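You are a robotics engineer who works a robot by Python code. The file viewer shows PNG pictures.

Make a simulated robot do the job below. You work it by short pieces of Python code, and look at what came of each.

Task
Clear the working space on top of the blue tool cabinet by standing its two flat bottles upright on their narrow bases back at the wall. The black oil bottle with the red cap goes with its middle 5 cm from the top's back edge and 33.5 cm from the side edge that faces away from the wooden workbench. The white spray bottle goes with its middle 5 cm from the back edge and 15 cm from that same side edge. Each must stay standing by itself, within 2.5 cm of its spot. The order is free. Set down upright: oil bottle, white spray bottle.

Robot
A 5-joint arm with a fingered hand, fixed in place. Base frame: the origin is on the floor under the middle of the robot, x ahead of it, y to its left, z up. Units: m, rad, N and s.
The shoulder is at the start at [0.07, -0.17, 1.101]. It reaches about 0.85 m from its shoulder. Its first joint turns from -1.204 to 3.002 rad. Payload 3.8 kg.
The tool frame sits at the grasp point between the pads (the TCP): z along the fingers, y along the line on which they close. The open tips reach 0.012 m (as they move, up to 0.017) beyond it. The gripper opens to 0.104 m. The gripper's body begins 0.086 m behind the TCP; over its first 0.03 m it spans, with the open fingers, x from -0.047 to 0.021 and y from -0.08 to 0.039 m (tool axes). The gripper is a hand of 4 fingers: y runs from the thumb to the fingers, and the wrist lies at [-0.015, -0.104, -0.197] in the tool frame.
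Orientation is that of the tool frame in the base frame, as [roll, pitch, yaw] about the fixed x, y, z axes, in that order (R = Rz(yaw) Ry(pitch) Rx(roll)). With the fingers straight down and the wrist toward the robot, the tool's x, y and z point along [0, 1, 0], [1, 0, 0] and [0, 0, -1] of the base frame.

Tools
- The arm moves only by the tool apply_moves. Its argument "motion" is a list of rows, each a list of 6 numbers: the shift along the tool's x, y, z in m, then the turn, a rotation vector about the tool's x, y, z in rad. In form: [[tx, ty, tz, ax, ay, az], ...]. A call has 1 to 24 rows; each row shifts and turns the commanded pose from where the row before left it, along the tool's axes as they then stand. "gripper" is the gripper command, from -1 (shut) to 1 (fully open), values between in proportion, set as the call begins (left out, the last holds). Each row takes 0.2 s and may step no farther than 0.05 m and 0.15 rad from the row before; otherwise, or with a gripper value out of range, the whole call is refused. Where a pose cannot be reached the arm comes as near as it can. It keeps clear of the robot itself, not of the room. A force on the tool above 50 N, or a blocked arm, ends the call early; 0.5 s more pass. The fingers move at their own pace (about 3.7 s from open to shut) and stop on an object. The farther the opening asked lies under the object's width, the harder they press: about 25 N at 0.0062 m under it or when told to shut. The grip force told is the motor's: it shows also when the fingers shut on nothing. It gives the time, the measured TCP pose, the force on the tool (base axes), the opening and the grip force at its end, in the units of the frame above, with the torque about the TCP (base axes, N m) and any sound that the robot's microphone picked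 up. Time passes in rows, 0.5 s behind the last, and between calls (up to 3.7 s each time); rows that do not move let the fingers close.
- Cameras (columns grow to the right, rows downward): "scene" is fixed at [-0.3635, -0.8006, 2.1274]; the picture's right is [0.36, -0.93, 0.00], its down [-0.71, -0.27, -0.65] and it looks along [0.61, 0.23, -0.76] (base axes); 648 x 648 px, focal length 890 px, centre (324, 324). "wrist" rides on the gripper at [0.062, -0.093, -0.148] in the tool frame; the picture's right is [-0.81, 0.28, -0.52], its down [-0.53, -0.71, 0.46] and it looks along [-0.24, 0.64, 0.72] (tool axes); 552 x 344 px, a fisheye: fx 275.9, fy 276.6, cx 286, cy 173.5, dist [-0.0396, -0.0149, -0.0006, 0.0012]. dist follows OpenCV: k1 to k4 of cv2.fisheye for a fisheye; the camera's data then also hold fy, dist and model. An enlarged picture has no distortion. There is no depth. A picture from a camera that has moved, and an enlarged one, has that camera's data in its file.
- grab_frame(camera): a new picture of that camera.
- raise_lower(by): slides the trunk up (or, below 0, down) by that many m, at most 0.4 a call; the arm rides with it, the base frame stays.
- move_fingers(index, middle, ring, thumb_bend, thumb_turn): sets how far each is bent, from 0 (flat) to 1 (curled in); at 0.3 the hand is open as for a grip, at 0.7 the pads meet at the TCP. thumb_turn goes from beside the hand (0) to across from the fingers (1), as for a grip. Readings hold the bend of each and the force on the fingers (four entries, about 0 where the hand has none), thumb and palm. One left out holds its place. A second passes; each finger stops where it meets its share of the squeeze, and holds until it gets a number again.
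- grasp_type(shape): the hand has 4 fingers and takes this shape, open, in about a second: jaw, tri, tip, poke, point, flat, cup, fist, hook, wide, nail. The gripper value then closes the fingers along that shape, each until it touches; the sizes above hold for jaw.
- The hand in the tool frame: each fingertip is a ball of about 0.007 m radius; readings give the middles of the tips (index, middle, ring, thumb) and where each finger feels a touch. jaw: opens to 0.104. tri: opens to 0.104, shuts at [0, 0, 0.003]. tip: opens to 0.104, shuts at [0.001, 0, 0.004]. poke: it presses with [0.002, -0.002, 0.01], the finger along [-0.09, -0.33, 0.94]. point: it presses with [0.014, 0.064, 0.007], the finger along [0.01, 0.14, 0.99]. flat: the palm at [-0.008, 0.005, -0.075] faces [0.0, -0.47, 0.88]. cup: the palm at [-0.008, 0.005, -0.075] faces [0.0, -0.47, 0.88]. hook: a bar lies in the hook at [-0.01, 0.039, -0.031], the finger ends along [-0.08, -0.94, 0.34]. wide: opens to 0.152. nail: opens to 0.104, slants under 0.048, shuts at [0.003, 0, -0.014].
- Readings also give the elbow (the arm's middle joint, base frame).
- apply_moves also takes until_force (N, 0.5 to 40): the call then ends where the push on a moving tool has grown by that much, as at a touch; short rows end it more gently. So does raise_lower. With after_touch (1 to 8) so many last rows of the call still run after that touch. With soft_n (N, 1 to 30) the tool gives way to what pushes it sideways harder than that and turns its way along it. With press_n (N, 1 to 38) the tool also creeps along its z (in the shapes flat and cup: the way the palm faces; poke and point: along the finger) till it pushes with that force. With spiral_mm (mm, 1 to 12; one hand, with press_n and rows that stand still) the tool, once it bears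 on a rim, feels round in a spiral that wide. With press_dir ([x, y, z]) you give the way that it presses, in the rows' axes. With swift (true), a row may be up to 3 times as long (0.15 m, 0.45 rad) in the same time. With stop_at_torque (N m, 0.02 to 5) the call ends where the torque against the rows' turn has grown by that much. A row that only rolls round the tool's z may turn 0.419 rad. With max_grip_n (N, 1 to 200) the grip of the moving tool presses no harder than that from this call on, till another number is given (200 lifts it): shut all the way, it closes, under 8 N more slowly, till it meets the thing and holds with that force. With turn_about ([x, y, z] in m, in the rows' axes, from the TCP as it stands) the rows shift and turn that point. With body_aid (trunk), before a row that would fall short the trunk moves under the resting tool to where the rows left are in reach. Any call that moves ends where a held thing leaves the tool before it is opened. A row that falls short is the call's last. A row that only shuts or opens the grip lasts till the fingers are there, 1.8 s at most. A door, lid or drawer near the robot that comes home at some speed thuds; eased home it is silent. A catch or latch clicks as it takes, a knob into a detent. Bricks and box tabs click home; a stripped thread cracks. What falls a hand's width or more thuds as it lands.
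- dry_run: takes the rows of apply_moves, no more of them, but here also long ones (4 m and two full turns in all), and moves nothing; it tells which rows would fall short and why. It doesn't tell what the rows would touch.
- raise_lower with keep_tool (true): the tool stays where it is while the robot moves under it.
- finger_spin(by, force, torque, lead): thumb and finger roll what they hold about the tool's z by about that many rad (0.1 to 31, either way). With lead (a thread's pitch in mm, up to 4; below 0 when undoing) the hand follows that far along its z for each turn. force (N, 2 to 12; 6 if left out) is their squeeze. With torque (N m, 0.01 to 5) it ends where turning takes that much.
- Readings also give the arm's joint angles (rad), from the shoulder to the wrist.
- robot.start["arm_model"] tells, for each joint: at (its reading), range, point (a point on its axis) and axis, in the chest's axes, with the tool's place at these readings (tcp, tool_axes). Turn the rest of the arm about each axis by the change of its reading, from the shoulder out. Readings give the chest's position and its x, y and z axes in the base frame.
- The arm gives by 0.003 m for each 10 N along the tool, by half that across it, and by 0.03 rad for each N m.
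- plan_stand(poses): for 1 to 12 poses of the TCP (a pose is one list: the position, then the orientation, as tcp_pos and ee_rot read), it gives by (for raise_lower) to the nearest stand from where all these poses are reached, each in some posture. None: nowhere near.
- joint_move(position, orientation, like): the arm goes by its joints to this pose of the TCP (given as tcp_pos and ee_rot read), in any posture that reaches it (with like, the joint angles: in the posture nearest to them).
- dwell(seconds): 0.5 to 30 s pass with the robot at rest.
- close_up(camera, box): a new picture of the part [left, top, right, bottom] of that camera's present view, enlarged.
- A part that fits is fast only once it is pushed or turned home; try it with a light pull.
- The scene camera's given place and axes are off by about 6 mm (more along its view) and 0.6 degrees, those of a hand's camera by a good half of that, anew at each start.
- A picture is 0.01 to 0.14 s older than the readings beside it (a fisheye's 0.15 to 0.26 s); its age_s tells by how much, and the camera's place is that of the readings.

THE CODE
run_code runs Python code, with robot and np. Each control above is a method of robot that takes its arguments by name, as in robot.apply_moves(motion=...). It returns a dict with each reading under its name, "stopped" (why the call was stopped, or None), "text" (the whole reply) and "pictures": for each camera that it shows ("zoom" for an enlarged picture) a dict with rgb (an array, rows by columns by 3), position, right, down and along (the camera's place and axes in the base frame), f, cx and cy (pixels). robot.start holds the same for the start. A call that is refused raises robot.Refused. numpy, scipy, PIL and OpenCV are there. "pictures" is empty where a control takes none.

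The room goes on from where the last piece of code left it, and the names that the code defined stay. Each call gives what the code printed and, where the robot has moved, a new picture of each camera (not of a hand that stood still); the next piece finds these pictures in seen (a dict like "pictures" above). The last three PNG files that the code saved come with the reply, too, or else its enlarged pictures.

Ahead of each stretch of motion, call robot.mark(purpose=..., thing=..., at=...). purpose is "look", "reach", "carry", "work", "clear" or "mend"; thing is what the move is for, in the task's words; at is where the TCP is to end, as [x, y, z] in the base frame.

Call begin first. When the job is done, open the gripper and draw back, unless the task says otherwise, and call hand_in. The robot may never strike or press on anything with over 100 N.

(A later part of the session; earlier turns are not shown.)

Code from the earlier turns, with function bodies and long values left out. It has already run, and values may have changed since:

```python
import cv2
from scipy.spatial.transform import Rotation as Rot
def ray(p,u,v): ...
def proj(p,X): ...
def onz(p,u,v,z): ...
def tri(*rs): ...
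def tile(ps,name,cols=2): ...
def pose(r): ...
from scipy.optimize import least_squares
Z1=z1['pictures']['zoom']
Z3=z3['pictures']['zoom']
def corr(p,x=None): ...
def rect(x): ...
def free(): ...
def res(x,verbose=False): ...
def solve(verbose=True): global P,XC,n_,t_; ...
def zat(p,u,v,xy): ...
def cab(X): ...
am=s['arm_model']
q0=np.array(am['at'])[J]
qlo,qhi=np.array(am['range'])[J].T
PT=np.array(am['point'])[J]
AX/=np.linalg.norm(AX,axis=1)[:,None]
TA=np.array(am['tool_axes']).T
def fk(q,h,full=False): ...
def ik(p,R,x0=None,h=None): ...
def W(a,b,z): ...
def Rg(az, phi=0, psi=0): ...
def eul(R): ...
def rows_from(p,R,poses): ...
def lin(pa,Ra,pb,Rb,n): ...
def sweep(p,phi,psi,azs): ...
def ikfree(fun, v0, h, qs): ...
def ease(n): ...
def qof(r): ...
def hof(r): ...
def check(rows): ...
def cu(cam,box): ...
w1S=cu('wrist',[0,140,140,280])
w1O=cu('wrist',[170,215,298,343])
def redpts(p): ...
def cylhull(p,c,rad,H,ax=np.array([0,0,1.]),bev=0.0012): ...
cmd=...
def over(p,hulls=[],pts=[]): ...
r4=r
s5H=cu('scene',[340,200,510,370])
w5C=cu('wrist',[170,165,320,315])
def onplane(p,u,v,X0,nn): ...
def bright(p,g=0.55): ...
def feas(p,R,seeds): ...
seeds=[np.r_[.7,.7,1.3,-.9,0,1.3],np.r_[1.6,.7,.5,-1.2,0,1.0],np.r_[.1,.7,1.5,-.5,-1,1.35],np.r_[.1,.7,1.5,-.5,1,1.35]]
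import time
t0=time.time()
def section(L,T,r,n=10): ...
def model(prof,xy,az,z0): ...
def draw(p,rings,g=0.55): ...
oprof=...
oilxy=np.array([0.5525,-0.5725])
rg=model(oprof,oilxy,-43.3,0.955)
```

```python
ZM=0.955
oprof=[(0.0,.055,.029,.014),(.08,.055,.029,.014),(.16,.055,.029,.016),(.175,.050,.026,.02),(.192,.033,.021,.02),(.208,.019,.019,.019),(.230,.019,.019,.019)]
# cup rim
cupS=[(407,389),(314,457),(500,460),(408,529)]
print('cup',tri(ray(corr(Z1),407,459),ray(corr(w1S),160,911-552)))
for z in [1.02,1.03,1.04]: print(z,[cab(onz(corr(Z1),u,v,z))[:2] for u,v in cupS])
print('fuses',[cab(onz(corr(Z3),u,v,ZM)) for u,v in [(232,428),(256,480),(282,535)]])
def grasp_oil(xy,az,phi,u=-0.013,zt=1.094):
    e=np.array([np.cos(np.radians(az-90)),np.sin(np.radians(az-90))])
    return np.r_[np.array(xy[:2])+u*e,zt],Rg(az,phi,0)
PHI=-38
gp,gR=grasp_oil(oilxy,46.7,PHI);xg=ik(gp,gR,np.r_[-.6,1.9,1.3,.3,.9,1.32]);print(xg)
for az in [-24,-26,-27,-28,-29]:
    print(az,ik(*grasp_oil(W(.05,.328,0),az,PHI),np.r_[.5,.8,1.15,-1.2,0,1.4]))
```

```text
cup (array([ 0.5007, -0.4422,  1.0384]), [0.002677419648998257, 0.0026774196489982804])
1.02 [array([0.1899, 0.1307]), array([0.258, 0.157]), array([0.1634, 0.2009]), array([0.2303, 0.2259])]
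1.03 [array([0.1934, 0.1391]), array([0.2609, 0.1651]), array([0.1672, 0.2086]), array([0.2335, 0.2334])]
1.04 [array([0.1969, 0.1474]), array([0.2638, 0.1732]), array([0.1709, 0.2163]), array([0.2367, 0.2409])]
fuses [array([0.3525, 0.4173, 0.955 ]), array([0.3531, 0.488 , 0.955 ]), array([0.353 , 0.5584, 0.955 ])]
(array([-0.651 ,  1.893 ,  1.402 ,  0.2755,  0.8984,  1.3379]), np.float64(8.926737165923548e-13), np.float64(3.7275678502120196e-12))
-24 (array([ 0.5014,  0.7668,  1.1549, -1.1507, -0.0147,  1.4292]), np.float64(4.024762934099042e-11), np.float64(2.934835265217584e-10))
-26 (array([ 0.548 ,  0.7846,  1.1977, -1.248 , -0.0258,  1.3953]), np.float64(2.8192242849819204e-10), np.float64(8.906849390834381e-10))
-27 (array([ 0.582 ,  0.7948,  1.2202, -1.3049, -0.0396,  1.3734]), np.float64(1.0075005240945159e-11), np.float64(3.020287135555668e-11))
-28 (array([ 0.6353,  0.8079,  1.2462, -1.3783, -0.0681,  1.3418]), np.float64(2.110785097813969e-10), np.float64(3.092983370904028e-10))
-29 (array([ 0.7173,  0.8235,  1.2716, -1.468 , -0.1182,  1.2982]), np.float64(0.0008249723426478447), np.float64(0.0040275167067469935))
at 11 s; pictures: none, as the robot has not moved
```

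```python
def rotm(ax,a):
    K=np.array([[0,-ax[2],ax[1]],[ax[2],0,-ax[0]],[-ax[1],ax[0],0]])
    return np.eye(3)+np.sin(a)[:,None,None]*K+(1-np.cos(a))[:,None,None]*(K@K)
def fkv(Q,h):
    N=len(Q);R=np.tile(np.eye(3),(N,1,1));t=np.tile([0,0,h],(N,1)).astype(float);pts=[]
    for i in range(5):
        pts.append(R@PT[i]+t);Ri=rotm(AX[i],Q[:,i]-q0[i])
        t=t+np.einsum('nij,nj->ni',R,PT[i]-Ri@PT[i]);R=R@Ri
    return R@np.array(am['tcp'])+t,R@TA,np.stack(pts,1)
def cabv(X): w=X-P['B'];return np.stack([-w@n_,w@t_,X[...,2]],-1)
CUP=np.array([.217,.194])
hand_oil=np.array([[.016,.058,-.035],[-.011,.066,-.035],[-.036,.064,-.035],[.014,.044,.004],[-.035,.044,.004],[-.047,.04,-.09],[.022,.04,-.09],[.09,-.11,-.14],[0,-.05,.004]])
def plan_carry(qa,qb,h,body_t,up_t,hand,N=30,zmin=0.025,wt=3.):
    def unpack(x): return np.vstack([qa,x.reshape(-1,5),qb])
    def f(x):
        Q=unpack(x);p,R,_=fkv(Q,h)
        B=cabv(p[:,None]+np.einsum('nij,kj->nki',R,body_t));Hn=cabv(p[:,None]+np.einsum('nij,kj->nki',R,hand))
        up=R@up_t
        dq=np.diff(Q,axis=0)
        r=[dq.ravel()*1.0,np.diff(dq,axis=0).ravel()*3,np.diff(p,axis=0).ravel()*10,np.diff(p,2,axis=0).ravel()*40,up[:,:2].ravel()*wt,
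           30*np.maximum(0,ZM+zmin-B[...,2].min(1)),30*np.maximum(0,0.004-B[...,0].min(1)),30*np.maximum(0,-0.006-Hn[...,0].min(1)),
           30*np.maximum(0,0.075-np.linalg.norm(B[...,:2]-CUP,axis=2).min(1))]
        return np.concatenate(r)
    x0=np.linspace(qa,qb,N+1)[1:-1].ravel()
    o=least_squares(f,x0,bounds=(np.tile(qlo+.05,N-1),np.tile(qhi-.05,N-1)),max_nfev=60)
    return unpack(o.x)
body=np.vstack([m[::3] for m in model(oprof,oilxy,-43.3,ZM)]);body_t=(body-gp)@gR;up_t=gR.T@[0,0,1]
xb=ik(*grasp_oil(W(.05,.328,0),-27,PHI),np.r_[.5,.8,1.15,-1.2,0,1.4])[0]
hc=xb[5]+0.03
Q=plan_carry(xg[0][:5],xb[:5],hc,body_t,up_t,hand_oil)
def show(Q,h,body_t,up_t):
    p,R,pts=fkv(Q,h)
    for i in range(len(Q)):
        B=cabv(p[i]+body_t@R[i].T)
        print(Q[i].round(2),cab(p[i]).round(3),'az',round(np.degrees(np.arctan2(R[i][1,1],R[i][0,1]))),'tilt',np.degrees(np.arccos(min(1,(R[i]@up_t)[2]))).round(1),'low',(B[:,2].min()-ZM).round(3),'amin',B[:,0].min().round(3),'cup',(np.linalg.norm(B[:,:2]-CUP,axis=1).min()-.05).round(3))
show(Q,hc,body_t,up_t)
```

```text
[-0.65  1.89  1.4   0.28  0.9 ] [0.103 0.248 1.159] az 47 tilt 0.0 low 0.065 amin 0.035 cup 0.031
[-0.66  1.9   1.42  0.22  0.93] [0.104 0.249 1.155] az 44 tilt 0.1 low 0.061 amin 0.035 cup 0.03
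[-0.67  1.9   1.44  0.17  0.96] [0.104 0.249 1.15 ] az 42 tilt 0.2 low 0.056 amin 0.035 cup 0.03
[-0.68  1.91  1.46  0.11  0.99] [0.104 0.25  1.145] az 40 tilt 0.4 low 0.051 amin 0.035 cup 0.03
[-0.7   1.92  1.48  0.06  1.02] [0.105 0.25  1.14 ] az 37 tilt 0.5 low 0.046 amin 0.036 cup 0.029
[-0.71  1.92  1.5   0.01  1.05] [0.107 0.251 1.136] az 35 tilt 0.6 low 0.041 amin 0.037 cup 0.029
[-0.72  1.92  1.52 -0.04  1.08] [0.108 0.253 1.131] az 33 tilt 0.4 low 0.036 amin 0.039 cup 0.028
[-0.72  1.91  1.55 -0.1   1.09] [0.111 0.255 1.126] az 31 tilt 0.3 low 0.032 amin 0.04 cup 0.028
[-0.71  1.88  1.59 -0.18  1.08] [0.114 0.259 1.123] az 29 tilt 1.7 low 0.027 amin 0.04 cup 0.027
[-0.68  1.82  1.65 -0.28  1.04] [0.119 0.264 1.121] az 26 tilt 4.1 low 0.024 amin 0.04 cup 0.025
[-0.62  1.73  1.72 -0.42  0.96] [0.125 0.271 1.12 ] az 22 tilt 7.6 low 0.021 amin 0.039 cup 0.024
[-0.52  1.59  1.8  -0.6   0.85] [0.134 0.28  1.121] az 17 tilt 11.6 low 0.02 amin 0.039 cup 0.023
[-0.39  1.4   1.87 -0.81  0.7 ] [0.142 0.289 1.121] az 9 tilt 14.9 low 0.021 amin 0.043 cup 0.024
[-0.22  1.2   1.91 -1.05  0.55] [0.15  0.297 1.122] az -2 tilt 15.7 low 0.021 amin 0.054 cup 0.027
[-0.05  1.04  1.89 -1.29  0.41] [0.155 0.303 1.121] az -14 tilt 13.0 low 0.022 amin 0.071 cup 0.032
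[ 0.11  0.94  1.83 -1.47  0.32] [0.157 0.306 1.121] az -23 tilt 8.2 low 0.023 amin 0.091 cup 0.034
[ 0.22  0.88  1.76 -1.59  0.26] [0.157 0.309 1.121] az -29 tilt 3.8 low 0.025 amin 0.106 cup 0.035
[ 0.29  0.85  1.7  -1.64  0.23] [0.155 0.31  1.122] az -33 tilt 1.1 low 0.027 amin 0.113 cup 0.037
[ 0.33  0.84  1.66 -1.66  0.22] [0.15  0.311 1.123] az -34 tilt 0.5 low 0.028 amin 0.112 cup 0.04
[ 0.35  0.84  1.62 -1.65  0.2 ] [0.144 0.312 1.124] az -35 tilt 0.7 low 0.029 amin 0.106 cup 0.042
[ 0.37  0.83  1.6  -1.63  0.19] [0.137 0.313 1.124] az -34 tilt 0.6 low 0.03 amin 0.099 cup 0.047
[ 0.38  0.83  1.57 -1.6   0.18] [0.13  0.313 1.125] az -34 tilt 0.4 low 0.031 amin 0.091 cup 0.052
[ 0.4   0.83  1.54 -1.57  0.16] [0.122 0.314 1.125] az -33 tilt 0.2 low 0.031 amin 0.083 cup 0.057
[ 0.42  0.83  1.51 -1.54  0.14] [0.114 0.314 1.125] az -32 tilt 0.1 low 0.031 amin 0.074 cup 0.063
[ 0.44  0.82  1.47 -1.51  0.11] [0.105 0.314 1.125] az -32 tilt 0.0 low 0.031 amin 0.065 cup 0.068
[ 0.46  0.82  1.43 -1.48  0.09] [0.097 0.315 1.125] az -31 tilt 0.0 low 0.031 amin 0.056 cup 0.075
[ 0.48  0.82  1.39 -1.44  0.07] [0.088 0.315 1.125] az -30 tilt 0.0 low 0.031 amin 0.047 cup 0.081
[ 0.51  0.81  1.35 -1.41  0.04] [0.08  0.315 1.125] az -29 tilt 0.0 low 0.031 amin 0.037 cup 0.087
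[ 0.53  0.81  1.31 -1.38  0.01] [0.071 0.315 1.125] az -29 tilt 0.0 low 0.031 amin 0.028 cup 0.094
[ 0.56  0.8   1.27 -1.34 -0.01] [0.063 0.315 1.124] az -28 tilt 0.0 low 0.03 amin 0.019 cup 0.101
[ 0.58  0.79  1.22 -1.3  -0.04] [0.054 0.316 1.124] az -27 tilt 0.0 low 0.03 amin 0.009 cup 0.108
at 11 s; pictures: none, as the robot has not moved
```

```python
for dh in [0.06,0.09]:
    hc=xb[5]+dh
    Q=plan_carry(xg[0][:5],xb[:5],hc,body_t,up_t,hand_oil,wt=5.)
    print(dh);show(Q,hc,body_t,up_t)
```

```text
0.06
[-0.65  1.89  1.4   0.28  0.9 ] [0.103 0.248 1.189] az 47 tilt 0.0 low 0.095 amin 0.035 cup 0.031
[-0.66  1.89  1.43  0.2   0.93] [0.104 0.251 1.181] az 43 tilt 0.1 low 0.087 amin 0.035 cup 0.031
[-0.68  1.89  1.46  0.12  0.96] [0.105 0.254 1.172] az 40 tilt 0.1 low 0.078 amin 0.036 cup 0.032
[-0.69  1.89  1.49  0.05  1.  ] [0.107 0.257 1.164] az 37 tilt 0.1 low 0.07 amin 0.037 cup 0.032
[-0.71  1.89  1.52 -0.03  1.04] [0.109 0.261 1.155] az 34 tilt 0.2 low 0.061 amin 0.04 cup 0.032
[-0.73  1.89  1.54 -0.09  1.07] [0.112 0.265 1.147] az 31 tilt 0.3 low 0.053 amin 0.043 cup 0.031
[-0.75  1.89  1.57 -0.16  1.1 ] [0.116 0.268 1.139] az 28 tilt 0.4 low 0.044 amin 0.047 cup 0.029
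[-0.76  1.88  1.6  -0.22  1.12] [0.122 0.273 1.131] az 25 tilt 0.3 low 0.037 amin 0.053 cup 0.028
[-0.76  1.85  1.64 -0.3   1.13] [0.129 0.277 1.124] az 23 tilt 0.4 low 0.029 amin 0.058 cup 0.026
[-0.74  1.8   1.7  -0.4   1.1 ] [0.138 0.283 1.118] az 20 tilt 2.0 low 0.023 amin 0.064 cup 0.024
[-0.69  1.71  1.77 -0.54  1.03] [0.15  0.29  1.115] az 16 tilt 4.7 low 0.018 amin 0.07 cup 0.022
[-0.6   1.56  1.86 -0.72  0.91] [0.164 0.298 1.115] az 11 tilt 8.0 low 0.016 amin 0.079 cup 0.021
[-0.46  1.36  1.94 -0.95  0.75] [0.179 0.306 1.116] az 3 tilt 10.8 low 0.016 amin 0.091 cup 0.022
[-0.27  1.15  1.98 -1.21  0.58] [0.191 0.311 1.117] az -9 tilt 10.8 low 0.017 amin 0.108 cup 0.024
[-0.09  0.99  1.95 -1.45  0.46] [0.198 0.313 1.118] az -20 tilt 7.4 low 0.02 amin 0.131 cup 0.025
[ 0.04  0.9   1.9  -1.61  0.39] [0.201 0.314 1.12 ] az -29 tilt 3.3 low 0.023 amin 0.151 cup 0.027
[ 0.13  0.86  1.84 -1.69  0.36] [0.2   0.314 1.122] az -33 tilt 0.8 low 0.028 amin 0.16 cup 0.029
[ 0.17  0.85  1.81 -1.72  0.35] [0.196 0.314 1.126] az -36 tilt 0.4 low 0.031 amin 0.158 cup 0.031
[ 0.2   0.85  1.78 -1.72  0.34] [0.189 0.314 1.129] az -36 tilt 0.5 low 0.034 amin 0.152 cup 0.031
[ 0.22  0.85  1.75 -1.7   0.32] [0.18  0.314 1.132] az -36 tilt 0.4 low 0.038 amin 0.144 cup 0.032
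[ 0.25  0.85  1.72 -1.68  0.3 ] [0.171 0.314 1.135] az -35 tilt 0.2 low 0.04 amin 0.134 cup 0.034
[ 0.27  0.84  1.69 -1.65  0.27] [0.16  0.314 1.137] az -35 tilt 0.1 low 0.043 amin 0.122 cup 0.038
[ 0.3   0.84  1.64 -1.62  0.24] [0.149 0.314 1.139] az -34 tilt 0.0 low 0.045 amin 0.111 cup 0.043
[ 0.33  0.84  1.6  -1.58  0.21] [0.138 0.315 1.141] az -33 tilt 0.0 low 0.047 amin 0.099 cup 0.049
[ 0.36  0.83  1.55 -1.55  0.18] [0.126 0.315 1.143] az -33 tilt 0.0 low 0.049 amin 0.086 cup 0.056
[ 0.39  0.83  1.5  -1.51  0.15] [0.114 0.315 1.145] az -32 tilt 0.0 low 0.051 amin 0.074 cup 0.063
[ 0.43  0.82  1.45 -1.47  0.11] [0.102 0.315 1.147] az -31 tilt 0.0 low 0.053 amin 0.061 cup 0.071
[ 0.47  0.81  1.4  -1.43  0.08] [0.09  0.315 1.149] az -30 tilt 0.0 low 0.055 amin 0.048 cup 0.08
[ 0.5   0.81  1.34 -1.39  0.04] [0.078 0.315 1.151] az -29 tilt 0.0 low 0.057 amin 0.035 cup 0.089
[ 0.54  0.8   1.28 -1.35 -0.  ] [0.066 0.315 1.152] az -28 tilt 0.0 low 0.058 amin 0.022 cup 0.098
[ 0.58  0.79  1.22 -1.3  -0.04] [0.054 0.316 1.154] az -27 tilt 0.0 low 0.06 amin 0.009 cup 0.108
0.09
[-0.65  1.89  1.4   0.28  0.9 ] [0.103 0.248 1.219] az 47 tilt 0.0 low 0.125 amin 0.035 cup 0.031
[-0.67  1.87  1.45  0.16  0.93] [0.107 0.255 1.202] az 42 tilt 0.1 low 0.108 amin 0.038 cup 0.031
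[-0.69  1.85  1.5   0.04  0.97] [0.111 0.262 1.185] az 37 tilt 0.1 low 0.091 amin 0.042 cup 0.03
[-0.71  1.84  1.55 -0.07  1.01] [0.117 0.27  1.17 ] az 32 tilt 0.1 low 0.076 amin 0.048 cup 0.03
[-0.74  1.83  1.6  -0.19  1.05] [0.125 0.278 1.156] az 27 tilt 0.1 low 0.062 amin 0.056 cup 0.029
[-0.76  1.81  1.65 -0.3   1.09] [0.135 0.286 1.143] az 23 tilt 0.0 low 0.049 amin 0.065 cup 0.028
[-0.78  1.8   1.7  -0.42  1.13] [0.146 0.293 1.133] az 18 tilt 0.2 low 0.038 amin 0.077 cup 0.026
[-0.79  1.78  1.76 -0.53  1.15] [0.16  0.299 1.124] az 14 tilt 0.8 low 0.03 amin 0.09 cup 0.024
[-0.79  1.75  1.83 -0.65  1.16] [0.176 0.303 1.118] az 11 tilt 1.6 low 0.023 amin 0.105 cup 0.022
[-0.79  1.72  1.9  -0.77  1.15] [0.195 0.306 1.116] az 8 tilt 2.5 low 0.02 amin 0.123 cup 0.02
[-0.77  1.66  1.99 -0.89  1.11] [0.215 0.306 1.115] az 6 tilt 3.1 low 0.018 amin 0.143 cup 0.02
[-0.74  1.59  2.06 -0.99  1.05] [0.236 0.305 1.115] az 5 tilt 3.5 low 0.019 amin 0.164 cup 0.022
[-0.68  1.49  2.13 -1.08  0.96] [0.256 0.303 1.116] az 3 tilt 3.8 low 0.02 amin 0.183 cup 0.025
[-0.61  1.37  2.19 -1.18  0.86] [0.272 0.301 1.117] az 0 tilt 4.0 low 0.021 amin 0.2 cup 0.03
[-0.53  1.24  2.22 -1.29  0.75] [0.283 0.301 1.118] az -4 tilt 4.0 low 0.021 amin 0.213 cup 0.035
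[-0.43  1.11  2.23 -1.4   0.65] [0.288 0.302 1.118] az -9 tilt 3.6 low 0.022 amin 0.222 cup 0.037
[-0.33  1.01  2.21 -1.51  0.57] [0.288 0.303 1.119] az -15 tilt 2.6 low 0.023 amin 0.228 cup 0.038
[-0.24  0.94  2.17 -1.6   0.52] [0.283 0.304 1.12 ] az -20 tilt 1.5 low 0.024 amin 0.229 cup 0.036
[-0.16  0.9   2.12 -1.66  0.49] [0.274 0.306 1.121] az -24 tilt 0.7 low 0.027 amin 0.226 cup 0.032
[-0.09  0.88  2.06 -1.69  0.47] [0.261 0.308 1.124] az -28 tilt 0.2 low 0.03 amin 0.217 cup 0.027
[-0.03  0.87  2.   -1.71  0.45] [0.246 0.31  1.128] az -31 tilt 0.2 low 0.034 amin 0.205 cup 0.025
[ 0.02  0.86  1.93 -1.7   0.43] [0.23  0.312 1.132] az -32 tilt 0.2 low 0.038 amin 0.19 cup 0.024
[ 0.08  0.85  1.87 -1.68  0.4 ] [0.212 0.313 1.137] az -33 tilt 0.1 low 0.043 amin 0.173 cup 0.026
[ 0.14  0.85  1.8  -1.66  0.36] [0.193 0.314 1.142] az -34 tilt 0.0 low 0.048 amin 0.154 cup 0.032
[ 0.2   0.84  1.72 -1.62  0.32] [0.173 0.315 1.147] az -34 tilt 0.0 low 0.053 amin 0.135 cup 0.035
[ 0.25  0.84  1.65 -1.58  0.27] [0.154 0.315 1.153] az -33 tilt 0.0 low 0.059 amin 0.114 cup 0.042
[ 0.32  0.83  1.57 -1.53  0.21] [0.134 0.315 1.159] az -32 tilt 0.0 low 0.065 amin 0.094 cup 0.052
[ 0.38  0.82  1.49 -1.48  0.15] [0.113 0.316 1.165] az -31 tilt 0.0 low 0.071 amin 0.073 cup 0.064
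[ 0.44  0.81  1.4  -1.43  0.09] [0.093 0.316 1.171] az -30 tilt 0.1 low 0.077 amin 0.052 cup 0.078
[ 0.51  0.8   1.31 -1.37  0.03] [0.074 0.316 1.178] az -29 tilt 0.1 low 0.084 amin 0.031 cup 0.092
[ 0.58  0.79  1.22 -1.3  -0.04] [0.054 0.316 1.184] az -27 tilt 0.0 low 0.09 amin 0.009 cup 0.108
at 11 s; pictures: none, as the robot has not moved
```

```python
hg=xg[0][5]
for back in [0.03,0.06,0.09]:
    pp=gp-back*gR[:,2]
    print(back,cab(pp),ikfree(lambda v:(pp,Rg(46.7,v,0)),PHI,hg,xg[0][:5]),ikfree(lambda v:(pp,Rg(v,PHI,0)),46.7,hg,xg[0][:5])[1:])
    pp=gp+[0,0,back]
    print(' up',cab(pp),ikfree(lambda v:(pp,Rg(46.7,v,0)),PHI,hg,xg[0][:5]))
print(robot.grab_frame(camera='scene').keys())
```

```text
0.03 [0.1219 0.2488 1.1176] (array([-0.7631,  2.0572,  1.1489,  0.7368,  1.2557]), np.float64(-17.464469243556188), np.float64(1.168371746733398e-14)) (np.float64(65.91187515302826), np.float64(2.2236083052558862e-11))
 up [0.1034 0.2484 1.124 ] (array([-0.7279,  2.0363,  1.1871,  0.6195,  1.1673]), np.float64(-24.766637105565813), np.float64(2.6650720674704843e-09))
0.06 [0.1404 0.2493 1.1413] (array([-0.782 ,  2.1054,  1.0427,  0.9671,  1.3983]), np.float64(-7.604430360474098), np.float64(5.449293250097298e-10)) (np.float64(78.94135191033416), np.float64(9.345495429606191e-14))
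 up [0.1034 0.2484 1.154 ] (array([-0.7395,  2.0933,  1.0709,  0.7984,  1.2744]), np.float64(-19.55820252496722), np.float64(1.7699956180369314e-10))
0.09 [0.1588 0.2498 1.1649] (array([-0.7812,  2.1338,  0.9741,  1.1424,  1.5043]), np.float64(0.07022984980776134), np.float64(8.56760034510598e-09)) (np.float64(89.83996935053888), np.float64(1.1419260752353926e-09))
 up [0.1034 0.2484 1.184 ] (array([-0.7373,  2.1339,  0.9794,  0.9323,  1.3456]), np.float64(-16.498244479424777), np.float64(1.6162822824612357e-13))
dict_keys(['stopped', 'text', 'taken', 'pictures'])
at 11 s; pictures: none, as the robot has not moved
```

```python
HAND=np.array([[.008,.06,.004],[-.03,.06,.004],[.008,.068,-.03],[-.03,.068,-.03],[0,-.06,.003],[0,-.06,-.04],[0,-.055,-.08],[-.04,.03,-.085],[.015,.03,-.085],[-.04,0,-.085],[-.04,-.04,-.11],[-.01,0,-.08],[.062,-.093,-.148],[.08,-.11,-.16],[-.015,-.07,-.15]])
def obst_clear(X,obs_):
    # X (...,3) -> distance to vertical cylinders (xy,r,top)
    o=[]
    for xy,rad,top in obs_:
        dr=np.linalg.norm(X[...,:2]-xy,axis=-1)-rad;dz=X[...,2]-top
        o.append(np.where((dr>0)&(dz>0),np.hypot(dr,dz),np.maximum(dr,dz)))
    return np.min(o,axis=0)
sprayxy=np.array([.559,-.313])
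def plan_free(qa,qb,h,obs_,N=24,m=0.035,wp=6):
    def unpack(x): return np.vstack([qa,x.reshape(-1,5),qb])
    def geo(Q):
        p,R,pts=fkv(Q,h);Hn=p[:,None]+np.einsum('nij,kj->nki',R,HAND)
        arm=pts[:,2,None]+(pts[:,3]-pts[:,2])[:,None]*np.linspace(0,1,5)[None,:,None]
        return p,R,pts,obst_clear(Hn,obs_).min(1),obst_clear(arm,obs_).min(1)-.05,np.minimum(cabv(Hn)[...,0].min(1),cabv(arm)[...,0].min(1)-.05)+.018
    def f(x):
        Q=unpack(x);p,R,pts,c1,c2,c3=geo(Q);dq=np.diff(Q,axis=0)
        return np.concatenate([dq.ravel(),np.diff(dq,axis=0).ravel()*3,np.diff(p,axis=0).ravel()*wp,np.diff(p,2,axis=0).ravel()*25,np.diff(R,axis=0).ravel()*1.0,
            20*np.maximum(0,m-c1),20*np.maximum(0,m-c2),20*np.maximum(0,m-c3)])
    o=least_squares(f,np.linspace(qa,qb,N+1)[1:-1].ravel(),bounds=(np.tile(qlo+.01,N-1),np.tile(qhi-.01,N-1)),max_nfev=60)
    Q=unpack(o.x);p,R,pts,c1,c2,c3=geo(Q)
    for i in range(len(Q)): print(Q[i].round(2),p[i].round(3),'z',R[i][:,2].round(2),'elb',pts[i,2].round(2),'clr',c1[i].round(3),c2[i].round(3),c3[i].round(3))
    return Q
h=hg+0.09
OB=[(oilxy,.02,1.187),(oilxy,.05,1.135),(sprayxy,.06,1.235),(W(*CUP,0)[:2],.052,1.04)]
Qt=plan_free(qof(r4),xg[0][:5],h,OB)
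```

```text
[ 2.09  0.72  0.19 -1.63 -0.45] [ 0.555 -0.573  1.51 ] z [-0.01  0.09 -1.  ] elb [ 0.28 -0.39  1.58] clr 0.318 0.367 0.031
[ 1.97  0.7   0.35 -1.73 -0.43] [ 0.557 -0.568  1.498] z [-0.07  0.05 -1.  ] elb [ 0.3  -0.39  1.56] clr 0.305 0.334 0.032
[ 1.85  0.68  0.52 -1.8  -0.42] [ 0.559 -0.564  1.487] z [-0.12 -0.   -0.99] elb [ 0.32 -0.38  1.53] clr 0.292 0.302 0.033
[ 1.73  0.67  0.69 -1.85 -0.4 ] [ 0.562 -0.561  1.474] z [-0.14 -0.06 -0.99] elb [ 0.33 -0.38  1.5 ] clr 0.279 0.27 0.034
[ 1.61  0.67  0.85 -1.87 -0.38] [ 0.566 -0.559  1.46 ] z [-0.15 -0.14 -0.98] elb [ 0.34 -0.38  1.47] clr 0.267 0.239 0.034
[ 1.48  0.67  1.01 -1.87 -0.35] [ 0.569 -0.558  1.445] z [-0.14 -0.22 -0.97] elb [ 0.34 -0.38  1.43] clr 0.255 0.213 0.034
[ 1.36  0.67  1.15 -1.85 -0.32] [ 0.572 -0.558  1.429] z [-0.13 -0.3  -0.95] elb [ 0.34 -0.38  1.4 ] clr 0.241 0.191 0.034
[ 1.24  0.69  1.28 -1.81 -0.28] [ 0.575 -0.559  1.413] z [-0.1  -0.39 -0.92] elb [ 0.33 -0.38  1.37] clr 0.221 0.177 0.035
[ 1.12  0.7   1.4  -1.74 -0.24] [ 0.578 -0.56   1.396] z [-0.06 -0.47 -0.88] elb [ 0.32 -0.39  1.34] clr 0.199 0.172 0.035
[ 0.99  0.73  1.5  -1.67 -0.19] [ 0.579 -0.562  1.379] z [-0.02 -0.55 -0.84] elb [ 0.3  -0.4   1.31] clr 0.178 0.168 0.034
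[ 0.87  0.76  1.59 -1.57 -0.14] [ 0.581 -0.564  1.362] z [ 0.03 -0.62 -0.79] elb [ 0.28 -0.4   1.29] clr 0.156 0.166 0.035
[ 0.74  0.8   1.66 -1.46 -0.08] [ 0.581 -0.566  1.345] z [ 0.08 -0.67 -0.73] elb [ 0.25 -0.41  1.27] clr 0.135 0.161 0.036
[ 0.61  0.84  1.71 -1.35 -0.01] [ 0.58  -0.568  1.328] z [ 0.14 -0.72 -0.68] elb [ 0.22 -0.42  1.26] clr 0.113 0.153 0.038
[ 0.49  0.9   1.75 -1.22  0.06] [ 0.579 -0.57   1.312] z [ 0.2  -0.75 -0.63] elb [ 0.2  -0.43  1.26] clr 0.09 0.142 0.041
[ 0.37  0.96  1.77 -1.09  0.14] [ 0.577 -0.572  1.297] z [ 0.26 -0.77 -0.58] elb [ 0.17 -0.45  1.26] clr 0.08 0.129 0.044
[ 0.25  1.04  1.78 -0.96  0.22] [ 0.574 -0.573  1.282] z [ 0.33 -0.77 -0.54] elb [ 0.14 -0.46  1.27] clr 0.067 0.126 0.048
[ 0.13  1.12  1.78 -0.82  0.3 ] [ 0.571 -0.573  1.268] z [ 0.39 -0.76 -0.52] elb [ 0.12 -0.47  1.28] clr 0.055 0.13 0.052
[ 0.02  1.21  1.76 -0.68  0.38] [ 0.568 -0.574  1.255] z [ 0.45 -0.73 -0.51] elb [ 0.1  -0.49  1.31] clr 0.045 0.141 0.056
[-0.08  1.3   1.74 -0.55  0.46] [ 0.565 -0.574  1.243] z [ 0.5  -0.7  -0.52] elb [ 0.09 -0.5   1.34] clr 0.039 0.155 0.061
[-0.19  1.4   1.7  -0.41  0.54] [ 0.562 -0.573  1.231] z [ 0.53 -0.65 -0.54] elb [ 0.09 -0.5   1.37] clr 0.036 0.169 0.066
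[-0.28  1.5   1.65 -0.27  0.62] [ 0.559 -0.572  1.221] z [ 0.55 -0.6  -0.57] elb [ 0.09 -0.51  1.4 ] clr 0.035 0.169 0.071
[-0.38  1.6   1.6  -0.13  0.69] [ 0.555 -0.571  1.211] z [ 0.56 -0.55 -0.62] elb [ 0.1  -0.51  1.43] clr 0.036 0.168 0.077
[-0.47  1.7   1.54  0.    0.77] [ 0.551 -0.569  1.201] z [ 0.54 -0.5  -0.67] elb [ 0.12 -0.51  1.45] clr 0.038 0.168 0.083
[-0.56  1.8   1.48  0.14  0.83] [ 0.547 -0.566  1.192] z [ 0.5  -0.46 -0.73] elb [ 0.14 -0.5   1.48] clr 0.04 0.167 0.09
[-0.65  1.89  1.4   0.28  0.9 ] [ 0.543 -0.564  1.184] z [ 0.45 -0.42 -0.79] elb [ 0.16 -0.49  1.5 ] clr 0.041 0.165 0.097
at 11 s; pictures: none, as the robot has not moved
```

```python
from scipy.interpolate import CubicSpline
def trap(n,k=3):
    v=np.minimum(1,np.minimum(np.arange(1,n+1),np.arange(n,0,-1))/(k+0.5));return np.cumsum(v)/v.sum()
def resample(Q,n,k=3): return CubicSpline(np.linspace(0,1,len(Q)),Q)(trap(n,k))
def poses_of(Q,h): p,R,_=fkv(np.atleast_2d(Q),h);return list(zip(p,R))
robot.mark(purpose='mend',thing='black oil bottle',at=[float(v) for v in gp])
r=robot.raise_lower(by=float(h-1.131));print(r['text'])
r=robot.grasp_type(shape='jaw');print(r['text']);r5=r
poses=poses_of(resample(Qt,24),h)
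cmd=(cmd[0]+[0,0,h-1.101],cmd[1]);print(cmd[0],eul(cmd[1]))
rows=rows_from(*cmd,poses);check(rows)
```

```text
time: 12.1
tcp_pos: [0.5549, -0.5724, 1.2097]
ee_rot: [-3.102, -0.091, 1.309]
wrist_force: [-0.2, -0.2, 0.3]
moment: [0.0, 0.03, 0.03]
gripper_width: 0.0
gripper_force: 2.8
shape: tri
bend: [0.7, 0.71, 0.99, 0.7, 1.0]
finger forces: [0.0, 0.0, 0.0, 0.0, 0.1, 0.0]
fingertips: [[0.0096, 0.0058, 0.003], [-0.0091, 0.0025, 0.0042], [-0.0248, -0.006, -0.0613], [0.0022, -0.0027, 0.0021]]
joint angles: [2.089, 0.716, 0.0, 0.18, 0.0, -1.635, -0.447]
elbow: [0.278, -0.3936, 1.2832]
trunk travel left (down, up): [-0.584, 0.356]
chest position: [0.0002, -0.0007, 1.1315]
chest axes: [[1.0, 0.0, -0.0001], [0.0, 1.0, 0.0003], [0.0001, -0.0003, 1.0]]
stopped: the held thing left the tool; the commanded pose is now the measured one
time: 13.0
tcp_pos: [0.5548, -0.5724, 1.2096]
ee_rot: [-3.101, -0.089, 1.31]
wrist_force: [0.5, -0.1, -0.3]
moment: [0.01, 0.02, -0.04]
gripper_width: 0.0983
gripper_force: 0.1
shape: jaw
bend: [0.32, 0.32, 0.36, 0.32, 0.98]
finger forces: [0.0, 0.0, 0.1, 0.1, 0.1, 0.1]
fingertips: [[0.0065, 0.0567, 0.004], [-0.0098, 0.0559, 0.0051], [-0.0264, 0.0518, 0.0022], [0.0017, -0.0555, 0.0031]]
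joint angles: [2.089, 0.717, 0.0, 0.18, 0.0, -1.635, -0.447]
elbow: [0.278, -0.3936, 1.2832]
trunk travel left (down, up): [-0.584, 0.356]
chest position: [0.0002, -0.0006, 1.1315]
chest axes: [[1.0, 0.0, -0.0001], [0.0, 1.0, 0.0003], [0.0001, -0.0003, 1.0]]
[ 0.5545 -0.5732  1.5059] [-3.1022 -0.0873  1.309 ]
rows 24 max step 0.0194 0.14
every row is in reach
fingertips at the last pose, as now bent (base frame): [[0.58, -0.519, 0.882], [0.59, -0.529, 0.891], [0.595, -0.54, 0.904], [0.506, -0.604, 0.886]]
at 13 s; pictures: scene, wrist
```

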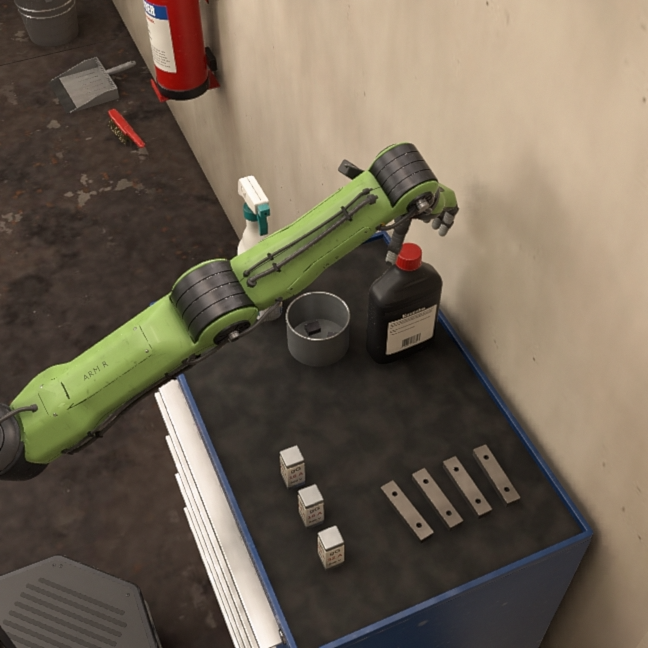

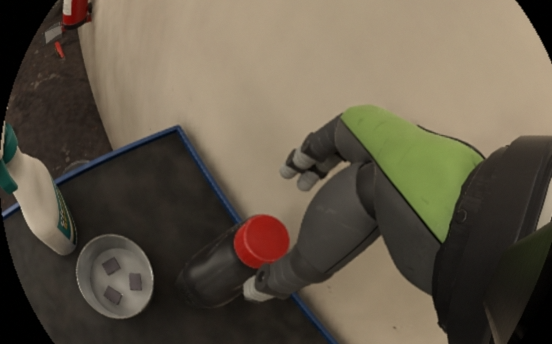

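```python
r=robot.raise_lower(by=float(h-hof(r5)));print(r['text']);r6=r
assert r['stopped'] is None and abs(hof(r)-h)<0.004
p5,R5=pose(r5);cmd=(p5+[0,0,h-hof(r5)],R5)
rows=rows_from(*cmd,poses)
t=robot.dry_run(motion=rows)['text'];print(t)
assert t.startswith('every')
r=robot.apply_moves(motion=rows,gripper=1);print(r['text']);r7=r;cmd=poses[-1]
print(cmd[0],eul(cmd[1]))
```

```text
time: 16.8
tcp_pos: [0.5548, -0.5724, 1.506]
ee_rot: [-3.101, -0.089, 1.31]
wrist_force: [0.5, -0.6, 0.1]
moment: [-0.02, -0.03, -0.01]
gripper_width: 0.0982
gripper_force: 0.0
shape: jaw
bend: [0.32, 0.3, 0.31, 0.33, 0.97]
finger forces: [0.0, 0.0, 0.0, 0.0, 0.0, 0.0]
fingertips: [[0.006, 0.0546, 0.0042], [-0.0112, 0.0587, 0.0037], [-0.0269, 0.0587, 0.0002], [0.0, -0.0592, 0.0025]]
joint angles: [2.089, 0.717, 0.0, 0.178, 0.0, -1.634, -0.447]
elbow: [0.277, -0.3959, 1.5781]
trunk travel left (down, up): [-0.881, 0.059]
chest position: [-0.0006, -0.0009, 1.429]
chest axes: [[1.0, 0.0, -0.0001], [0.0, 1.0, 0.0003], [0.0001, -0.0003, 1.0]]
every row is in reach
fingertips at the last pose, as now bent (base frame): [[0.579, -0.522, 1.178], [0.592, -0.528, 1.189], [0.599, -0.535, 1.202], [0.504, -0.607, 1.184]]
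time: 22.2
tcp_pos: [0.544, -0.5632, 1.1831]
ee_rot: [3.138, 0.661, 2.385]
wrist_force: [0.7, -0.5, -1.0]
moment: [-0.02, -0.02, -0.04]
gripper_width: 0.0982
gripper_force: 0.1
shape: jaw
bend: [0.32, 0.3, 0.3, 0.33, 0.97]
finger forces: [0.1, 0.0, 0.0, 0.1, 0.0, 0.1]
fingertips: [[0.006, 0.0546, 0.0042], [-0.0112, 0.0587, 0.0037], [-0.0269, 0.0587, 0.0002], [0.0, -0.0592, 0.0025]]
joint angles: [-0.649, 1.894, 0.0, 1.403, 0.0, 0.279, 0.899]
elbow: [0.1591, -0.4914, 1.4931]
joints allow a turn about the tool's z of: [0.0, 0.0]
trunk travel left (down, up): [-0.881, 0.059]
chest position: [0.0005, -0.0004, 1.4273]
chest axes: [[1.0, 0.0001, 0.0], [-0.0001, 1.0, 0.0004], [0.0, -0.0004, 1.0]]
[ 0.543  -0.5636  1.184 ] [3.1416 0.6632 2.3859]
at 22 s; pictures: scene, wrist
```

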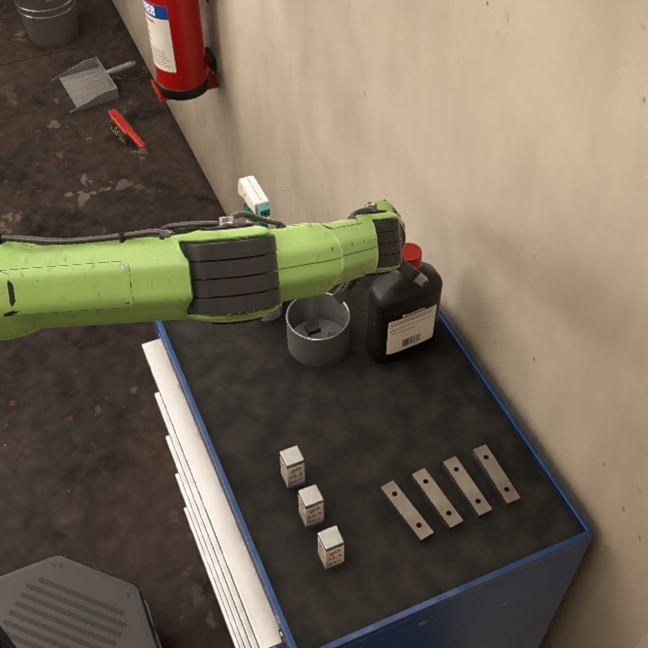

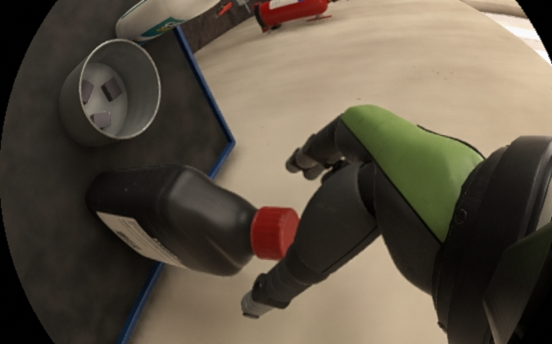

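```python
W7=seen['wrist'];W7['cam']='w'
w7=cu('wrist',[150,140,320,310]);s7=cu('scene',[320,190,500,370]);w7b=cu('wrist',[70,100,310,340])
rg=model(oprof,oilxy,-43.3,ZM)
p7,R7=pose(r7)
tile([draw(w7,rg),draw(s7,rg),bright(w7),draw(w7b,rg+[np.array([P['A'],P['B'],P['C']])])],'a.png')
```

```text
a.png cell 648 648
at 22 s; pictures: a.png
```

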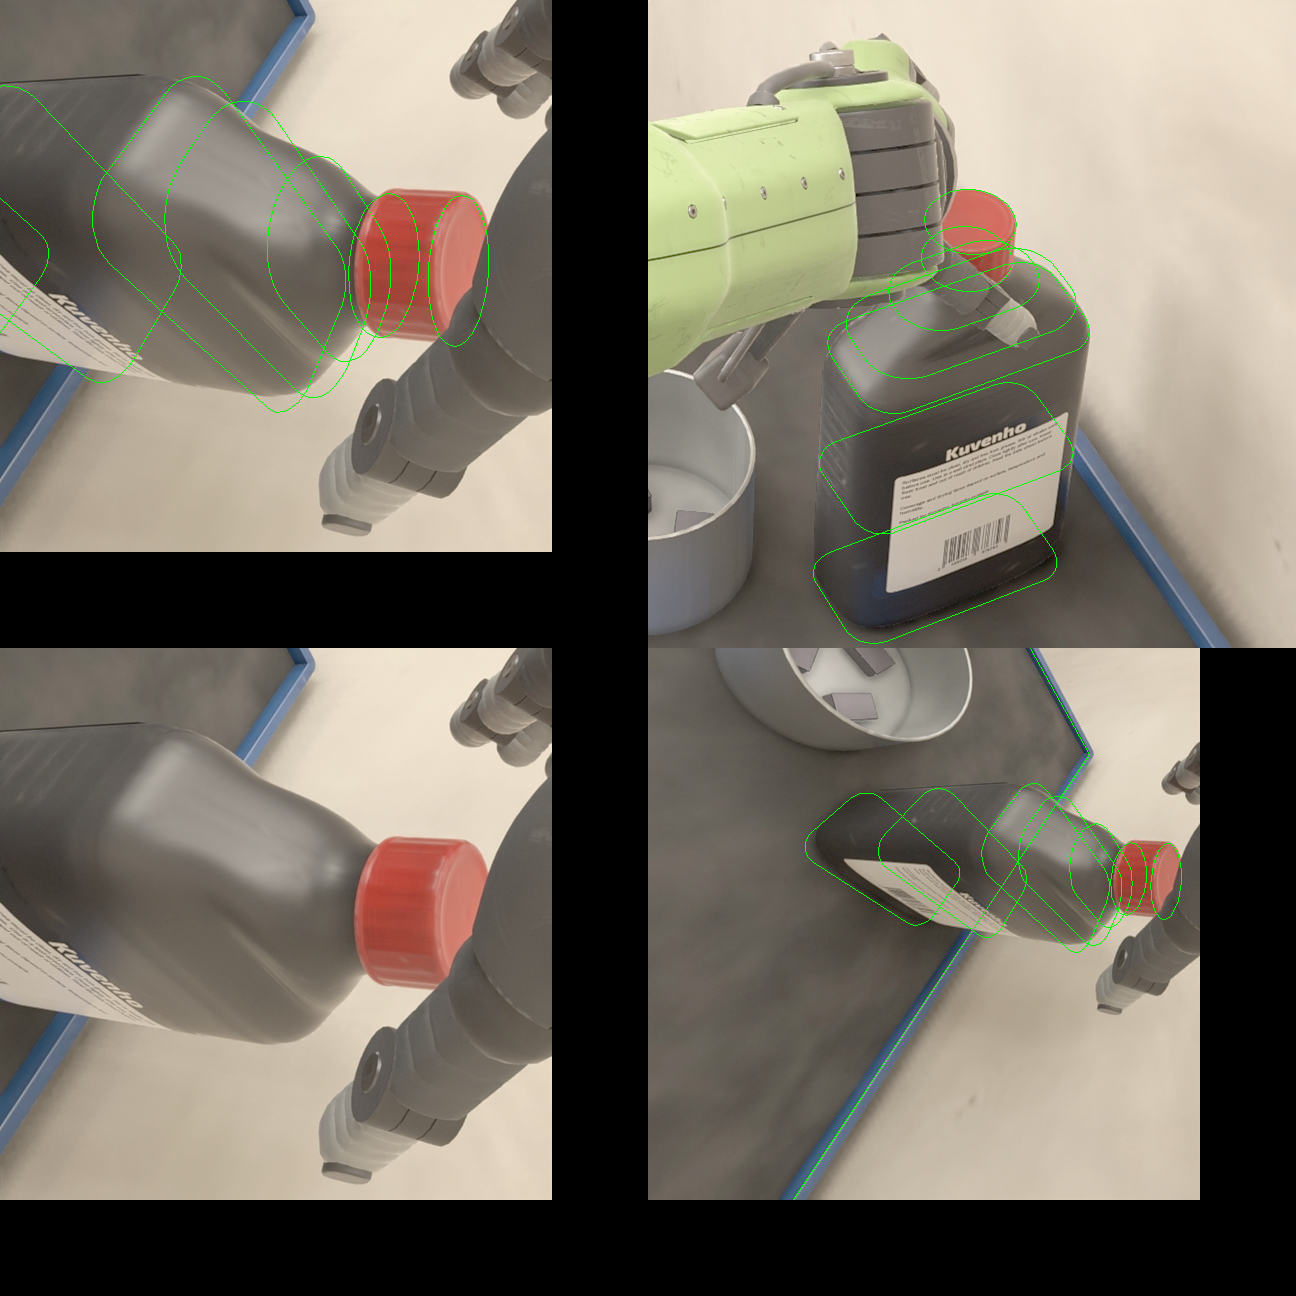

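```python
robot.mark(purpose='reach',thing='black oil bottle',at=[float(v) for v in gp])
r=robot.raise_lower(by=-0.091,until_force=3);print(r['text']);r8=r
w8=cu('wrist',[200,100,420,320]);s8=cu('scene',[320,200,500,380])
tile([bright(w8),bright(s8)],'a.png')
```

```text
time: 28.4
tcp_pos: [0.5426, -0.5634, 1.0938]
ee_rot: [3.14, 0.662, 2.388]
wrist_force: [0.1, 0.3, 0.0]
moment: [-0.01, -0.03, 0.02]
gripper_width: 0.0982
gripper_force: 0.1
shape: jaw
bend: [0.32, 0.3, 0.3, 0.33, 0.97]
finger forces: [0.0, 0.0, 0.0, 0.1, 0.1, 0.1]
fingertips: [[0.006, 0.0546, 0.0042], [-0.0112, 0.0587, 0.0037], [-0.0269, 0.0587, 0.0002], [0.0, -0.0592, 0.0025]]
joint angles: [-0.651, 1.892, 0.0, 1.407, 0.0, 0.274, 0.895]
elbow: [0.1583, -0.4938, 1.4033]
trunk travel left (down, up): [-0.79, 0.15]
chest position: [-0.0002, -0.0002, 1.3381]
chest axes: [[1.0, 0.0, 0.0], [0.0, 1.0, 0.0003], [0.0, -0.0003, 1.0]]
a.png cell 648 648
at 28 s; pictures: scene, wrist, a.png
```

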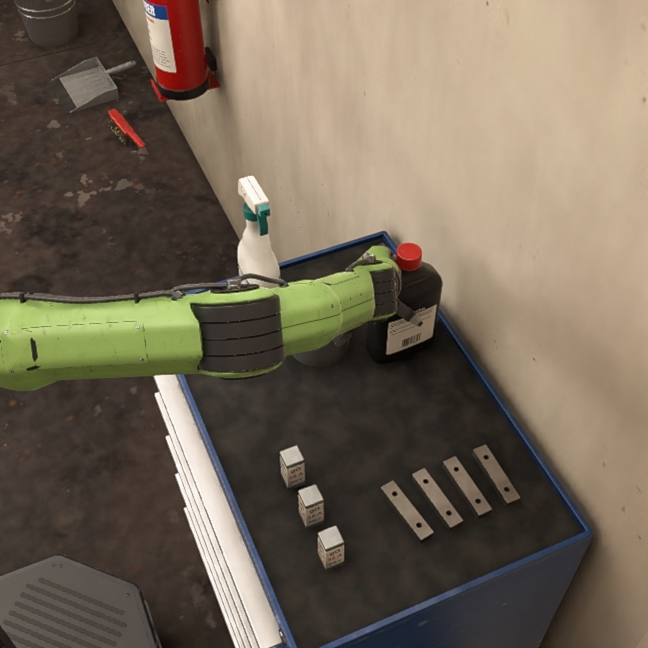

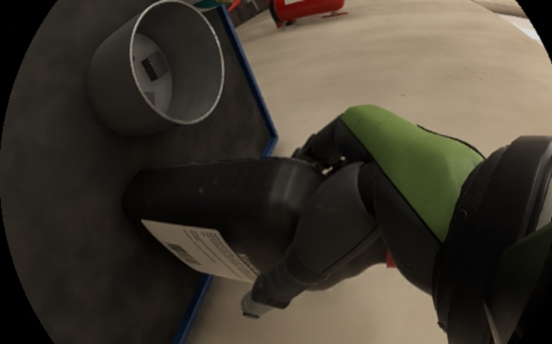

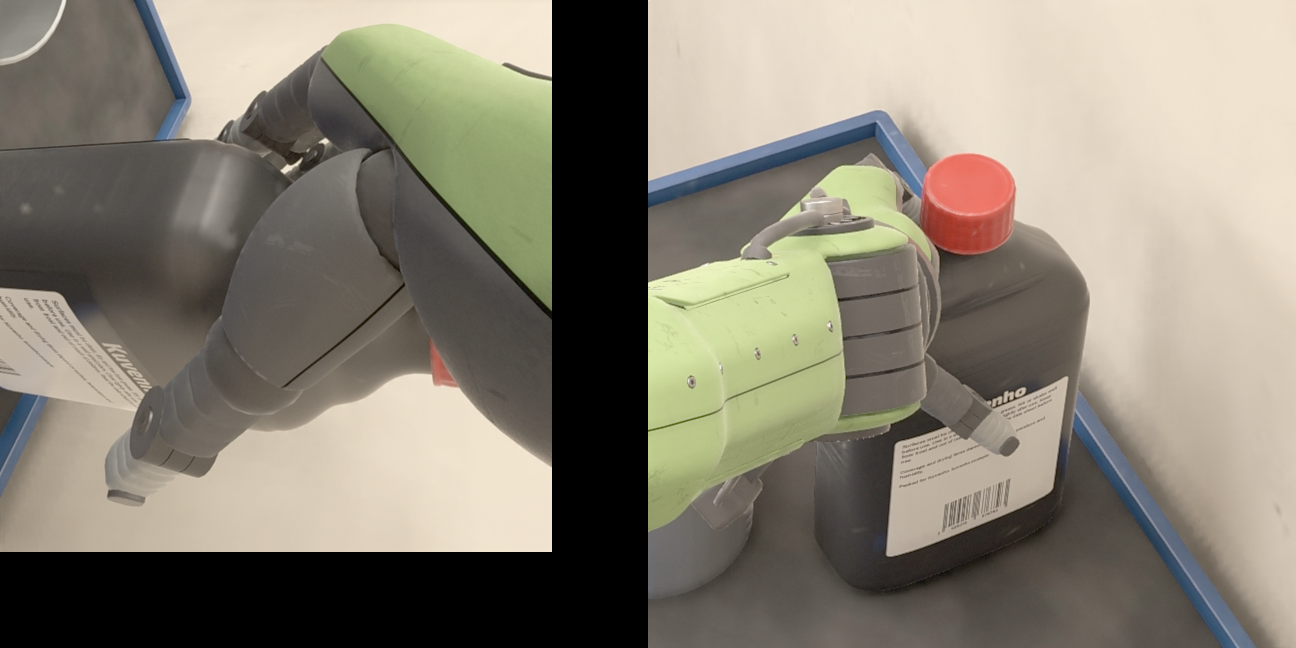

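```python
r=robot.apply_moves(motion=[[0]*6]*3,gripper=-1);print(r['text']);r9=r
w9=cu('wrist',[200,100,420,320]);s9=cu('scene',[320,200,500,380])
tile([bright(w9),bright(s9)],'a.png')
```

```text
time: 32.1
tcp_pos: [0.5425, -0.564, 1.0924]
ee_rot: [-3.141, 0.662, 2.389]
wrist_force: [-1.6, 2.4, 0.6]
mean force: [-0.15, 0.39, 0.47]
moment: [-0.05, 0.06, 0.03]
gripper_width: 0.059
gripper_force: 24.9
shape: jaw
bend: [0.41, 0.49, 0.48, 0.55, 1.0]
finger forces: [12.6, 11.5, 0.3, 0.0, 23.3, 0.1]
fingertips: [[0.007, 0.0393, 0.0071], [-0.011, 0.0345, 0.0043], [-0.0273, 0.0364, -0.0003], [-0.0006, -0.0324, 0.0033]]
touch: [[0.0081, 0.0294, -0.0212], [-0.0107, 0.03, 0.0035], [-0.0263, 0.03, 0.0008], [-0.0006, -0.0282, 0.0033]]
joint angles: [-0.651, 1.895, 0.0, 1.4, 0.0, 0.279, 0.899]
elbow: [0.1611, -0.4926, 1.4036]
joints allow a turn about the tool's z of: [0.524, -0.349]
trunk travel left (down, up): [-0.79, 0.15]
chest position: [-0.0002, -0.0008, 1.3363]
chest axes: [[1.0, 0.0001, 0.0002], [-0.0001, 1.0, -0.0001], [-0.0002, 0.0001, 1.0]]
a.png cell 648 648
at 32 s; pictures: scene, wrist, a.png
```

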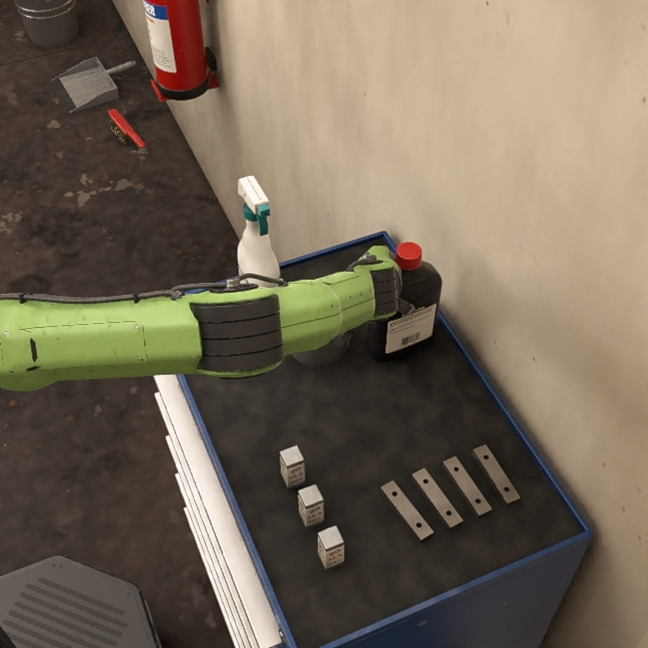

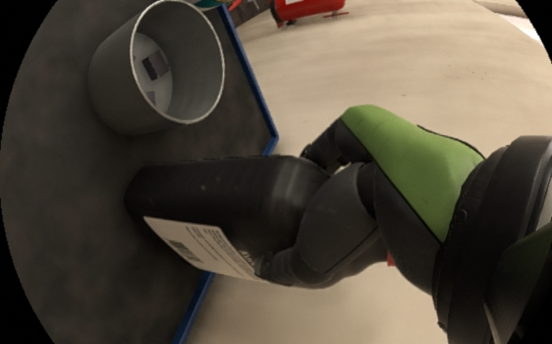

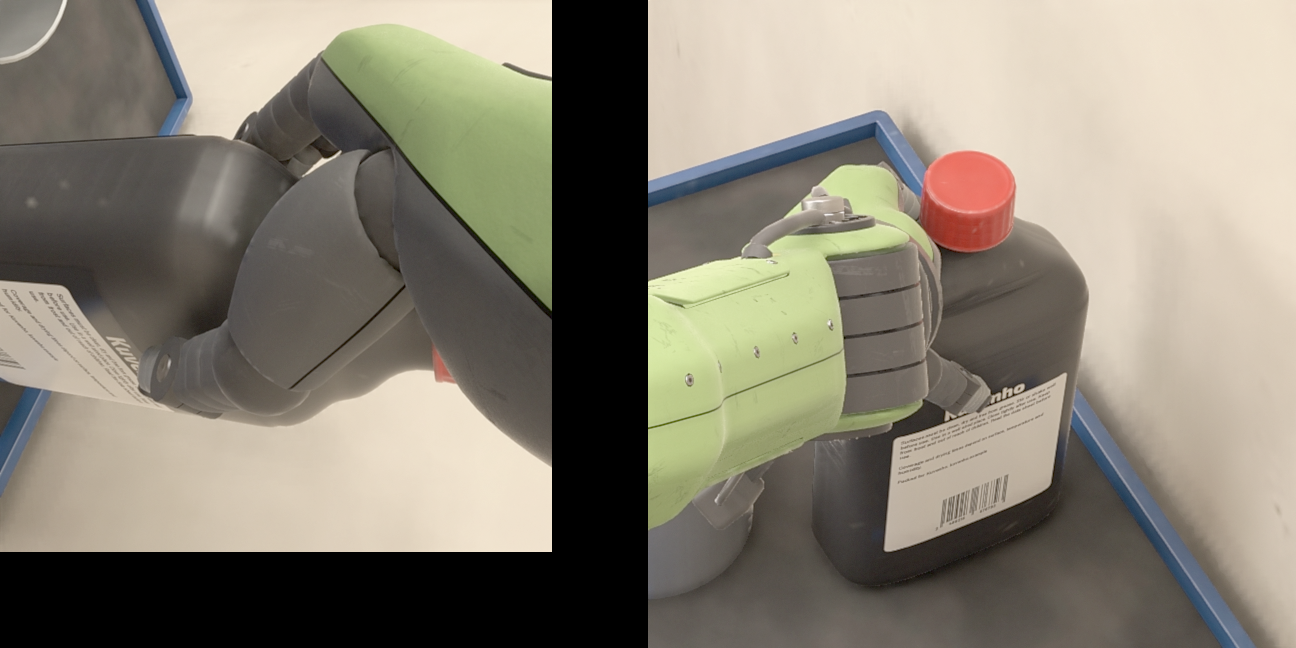

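```python
plp,plR=grasp_oil(W(.05,.328,0),-27,PHI)
robot.mark(purpose='carry',thing='black oil bottle',at=[float(v) for v in plp])
r=robot.raise_lower(by=0.012,until_force=30);print(r['text']);r10=r
w10=cu('wrist',[200,100,420,320]);s10=cu('scene',[320,200,500,380])
tile([bright(w10),bright(s10)],'a.png')
```

```text
time: 33.7
tcp_pos: [0.5418, -0.5642, 1.102]
ee_rot: [-3.141, 0.659, 2.388]
wrist_force: [0.6, 0.4, -8.3]
moment: [0.01, 0.06, 0.02]
gripper_width: 0.0551
gripper_force: 24.9
shape: jaw
bend: [0.44, 0.47, 0.48, 0.55, 0.99]
finger forces: [3.3, 13.6, 1.3, 0.0, 18.6, 0.0]
fingertips: [[0.0057, 0.0384, 0.0066], [-0.0102, 0.0372, 0.0048], [-0.0283, 0.0358, 0.0011], [0.0038, -0.0299, 0.0027]]
touch: [[0.0056, 0.0329, 0.0063], [-0.0092, 0.0328, 0.0055], [-0.0258, 0.0309, 0.0007], [0.0031, -0.0242, 0.0032]]
joint angles: [-0.653, 1.89, 0.0, 1.4, 0.0, 0.281, 0.895]
elbow: [0.1595, -0.4925, 1.4147]
trunk travel left (down, up): [-0.802, 0.138]
chest position: [0.002, -0.0023, 1.35]
chest axes: [[1.0, 0.0, -0.0011], [0.0, 1.0, 0.0015], [0.0011, -0.0015, 1.0]]
a.png cell 648 648
at 34 s; pictures: scene, wrist, a.png
```

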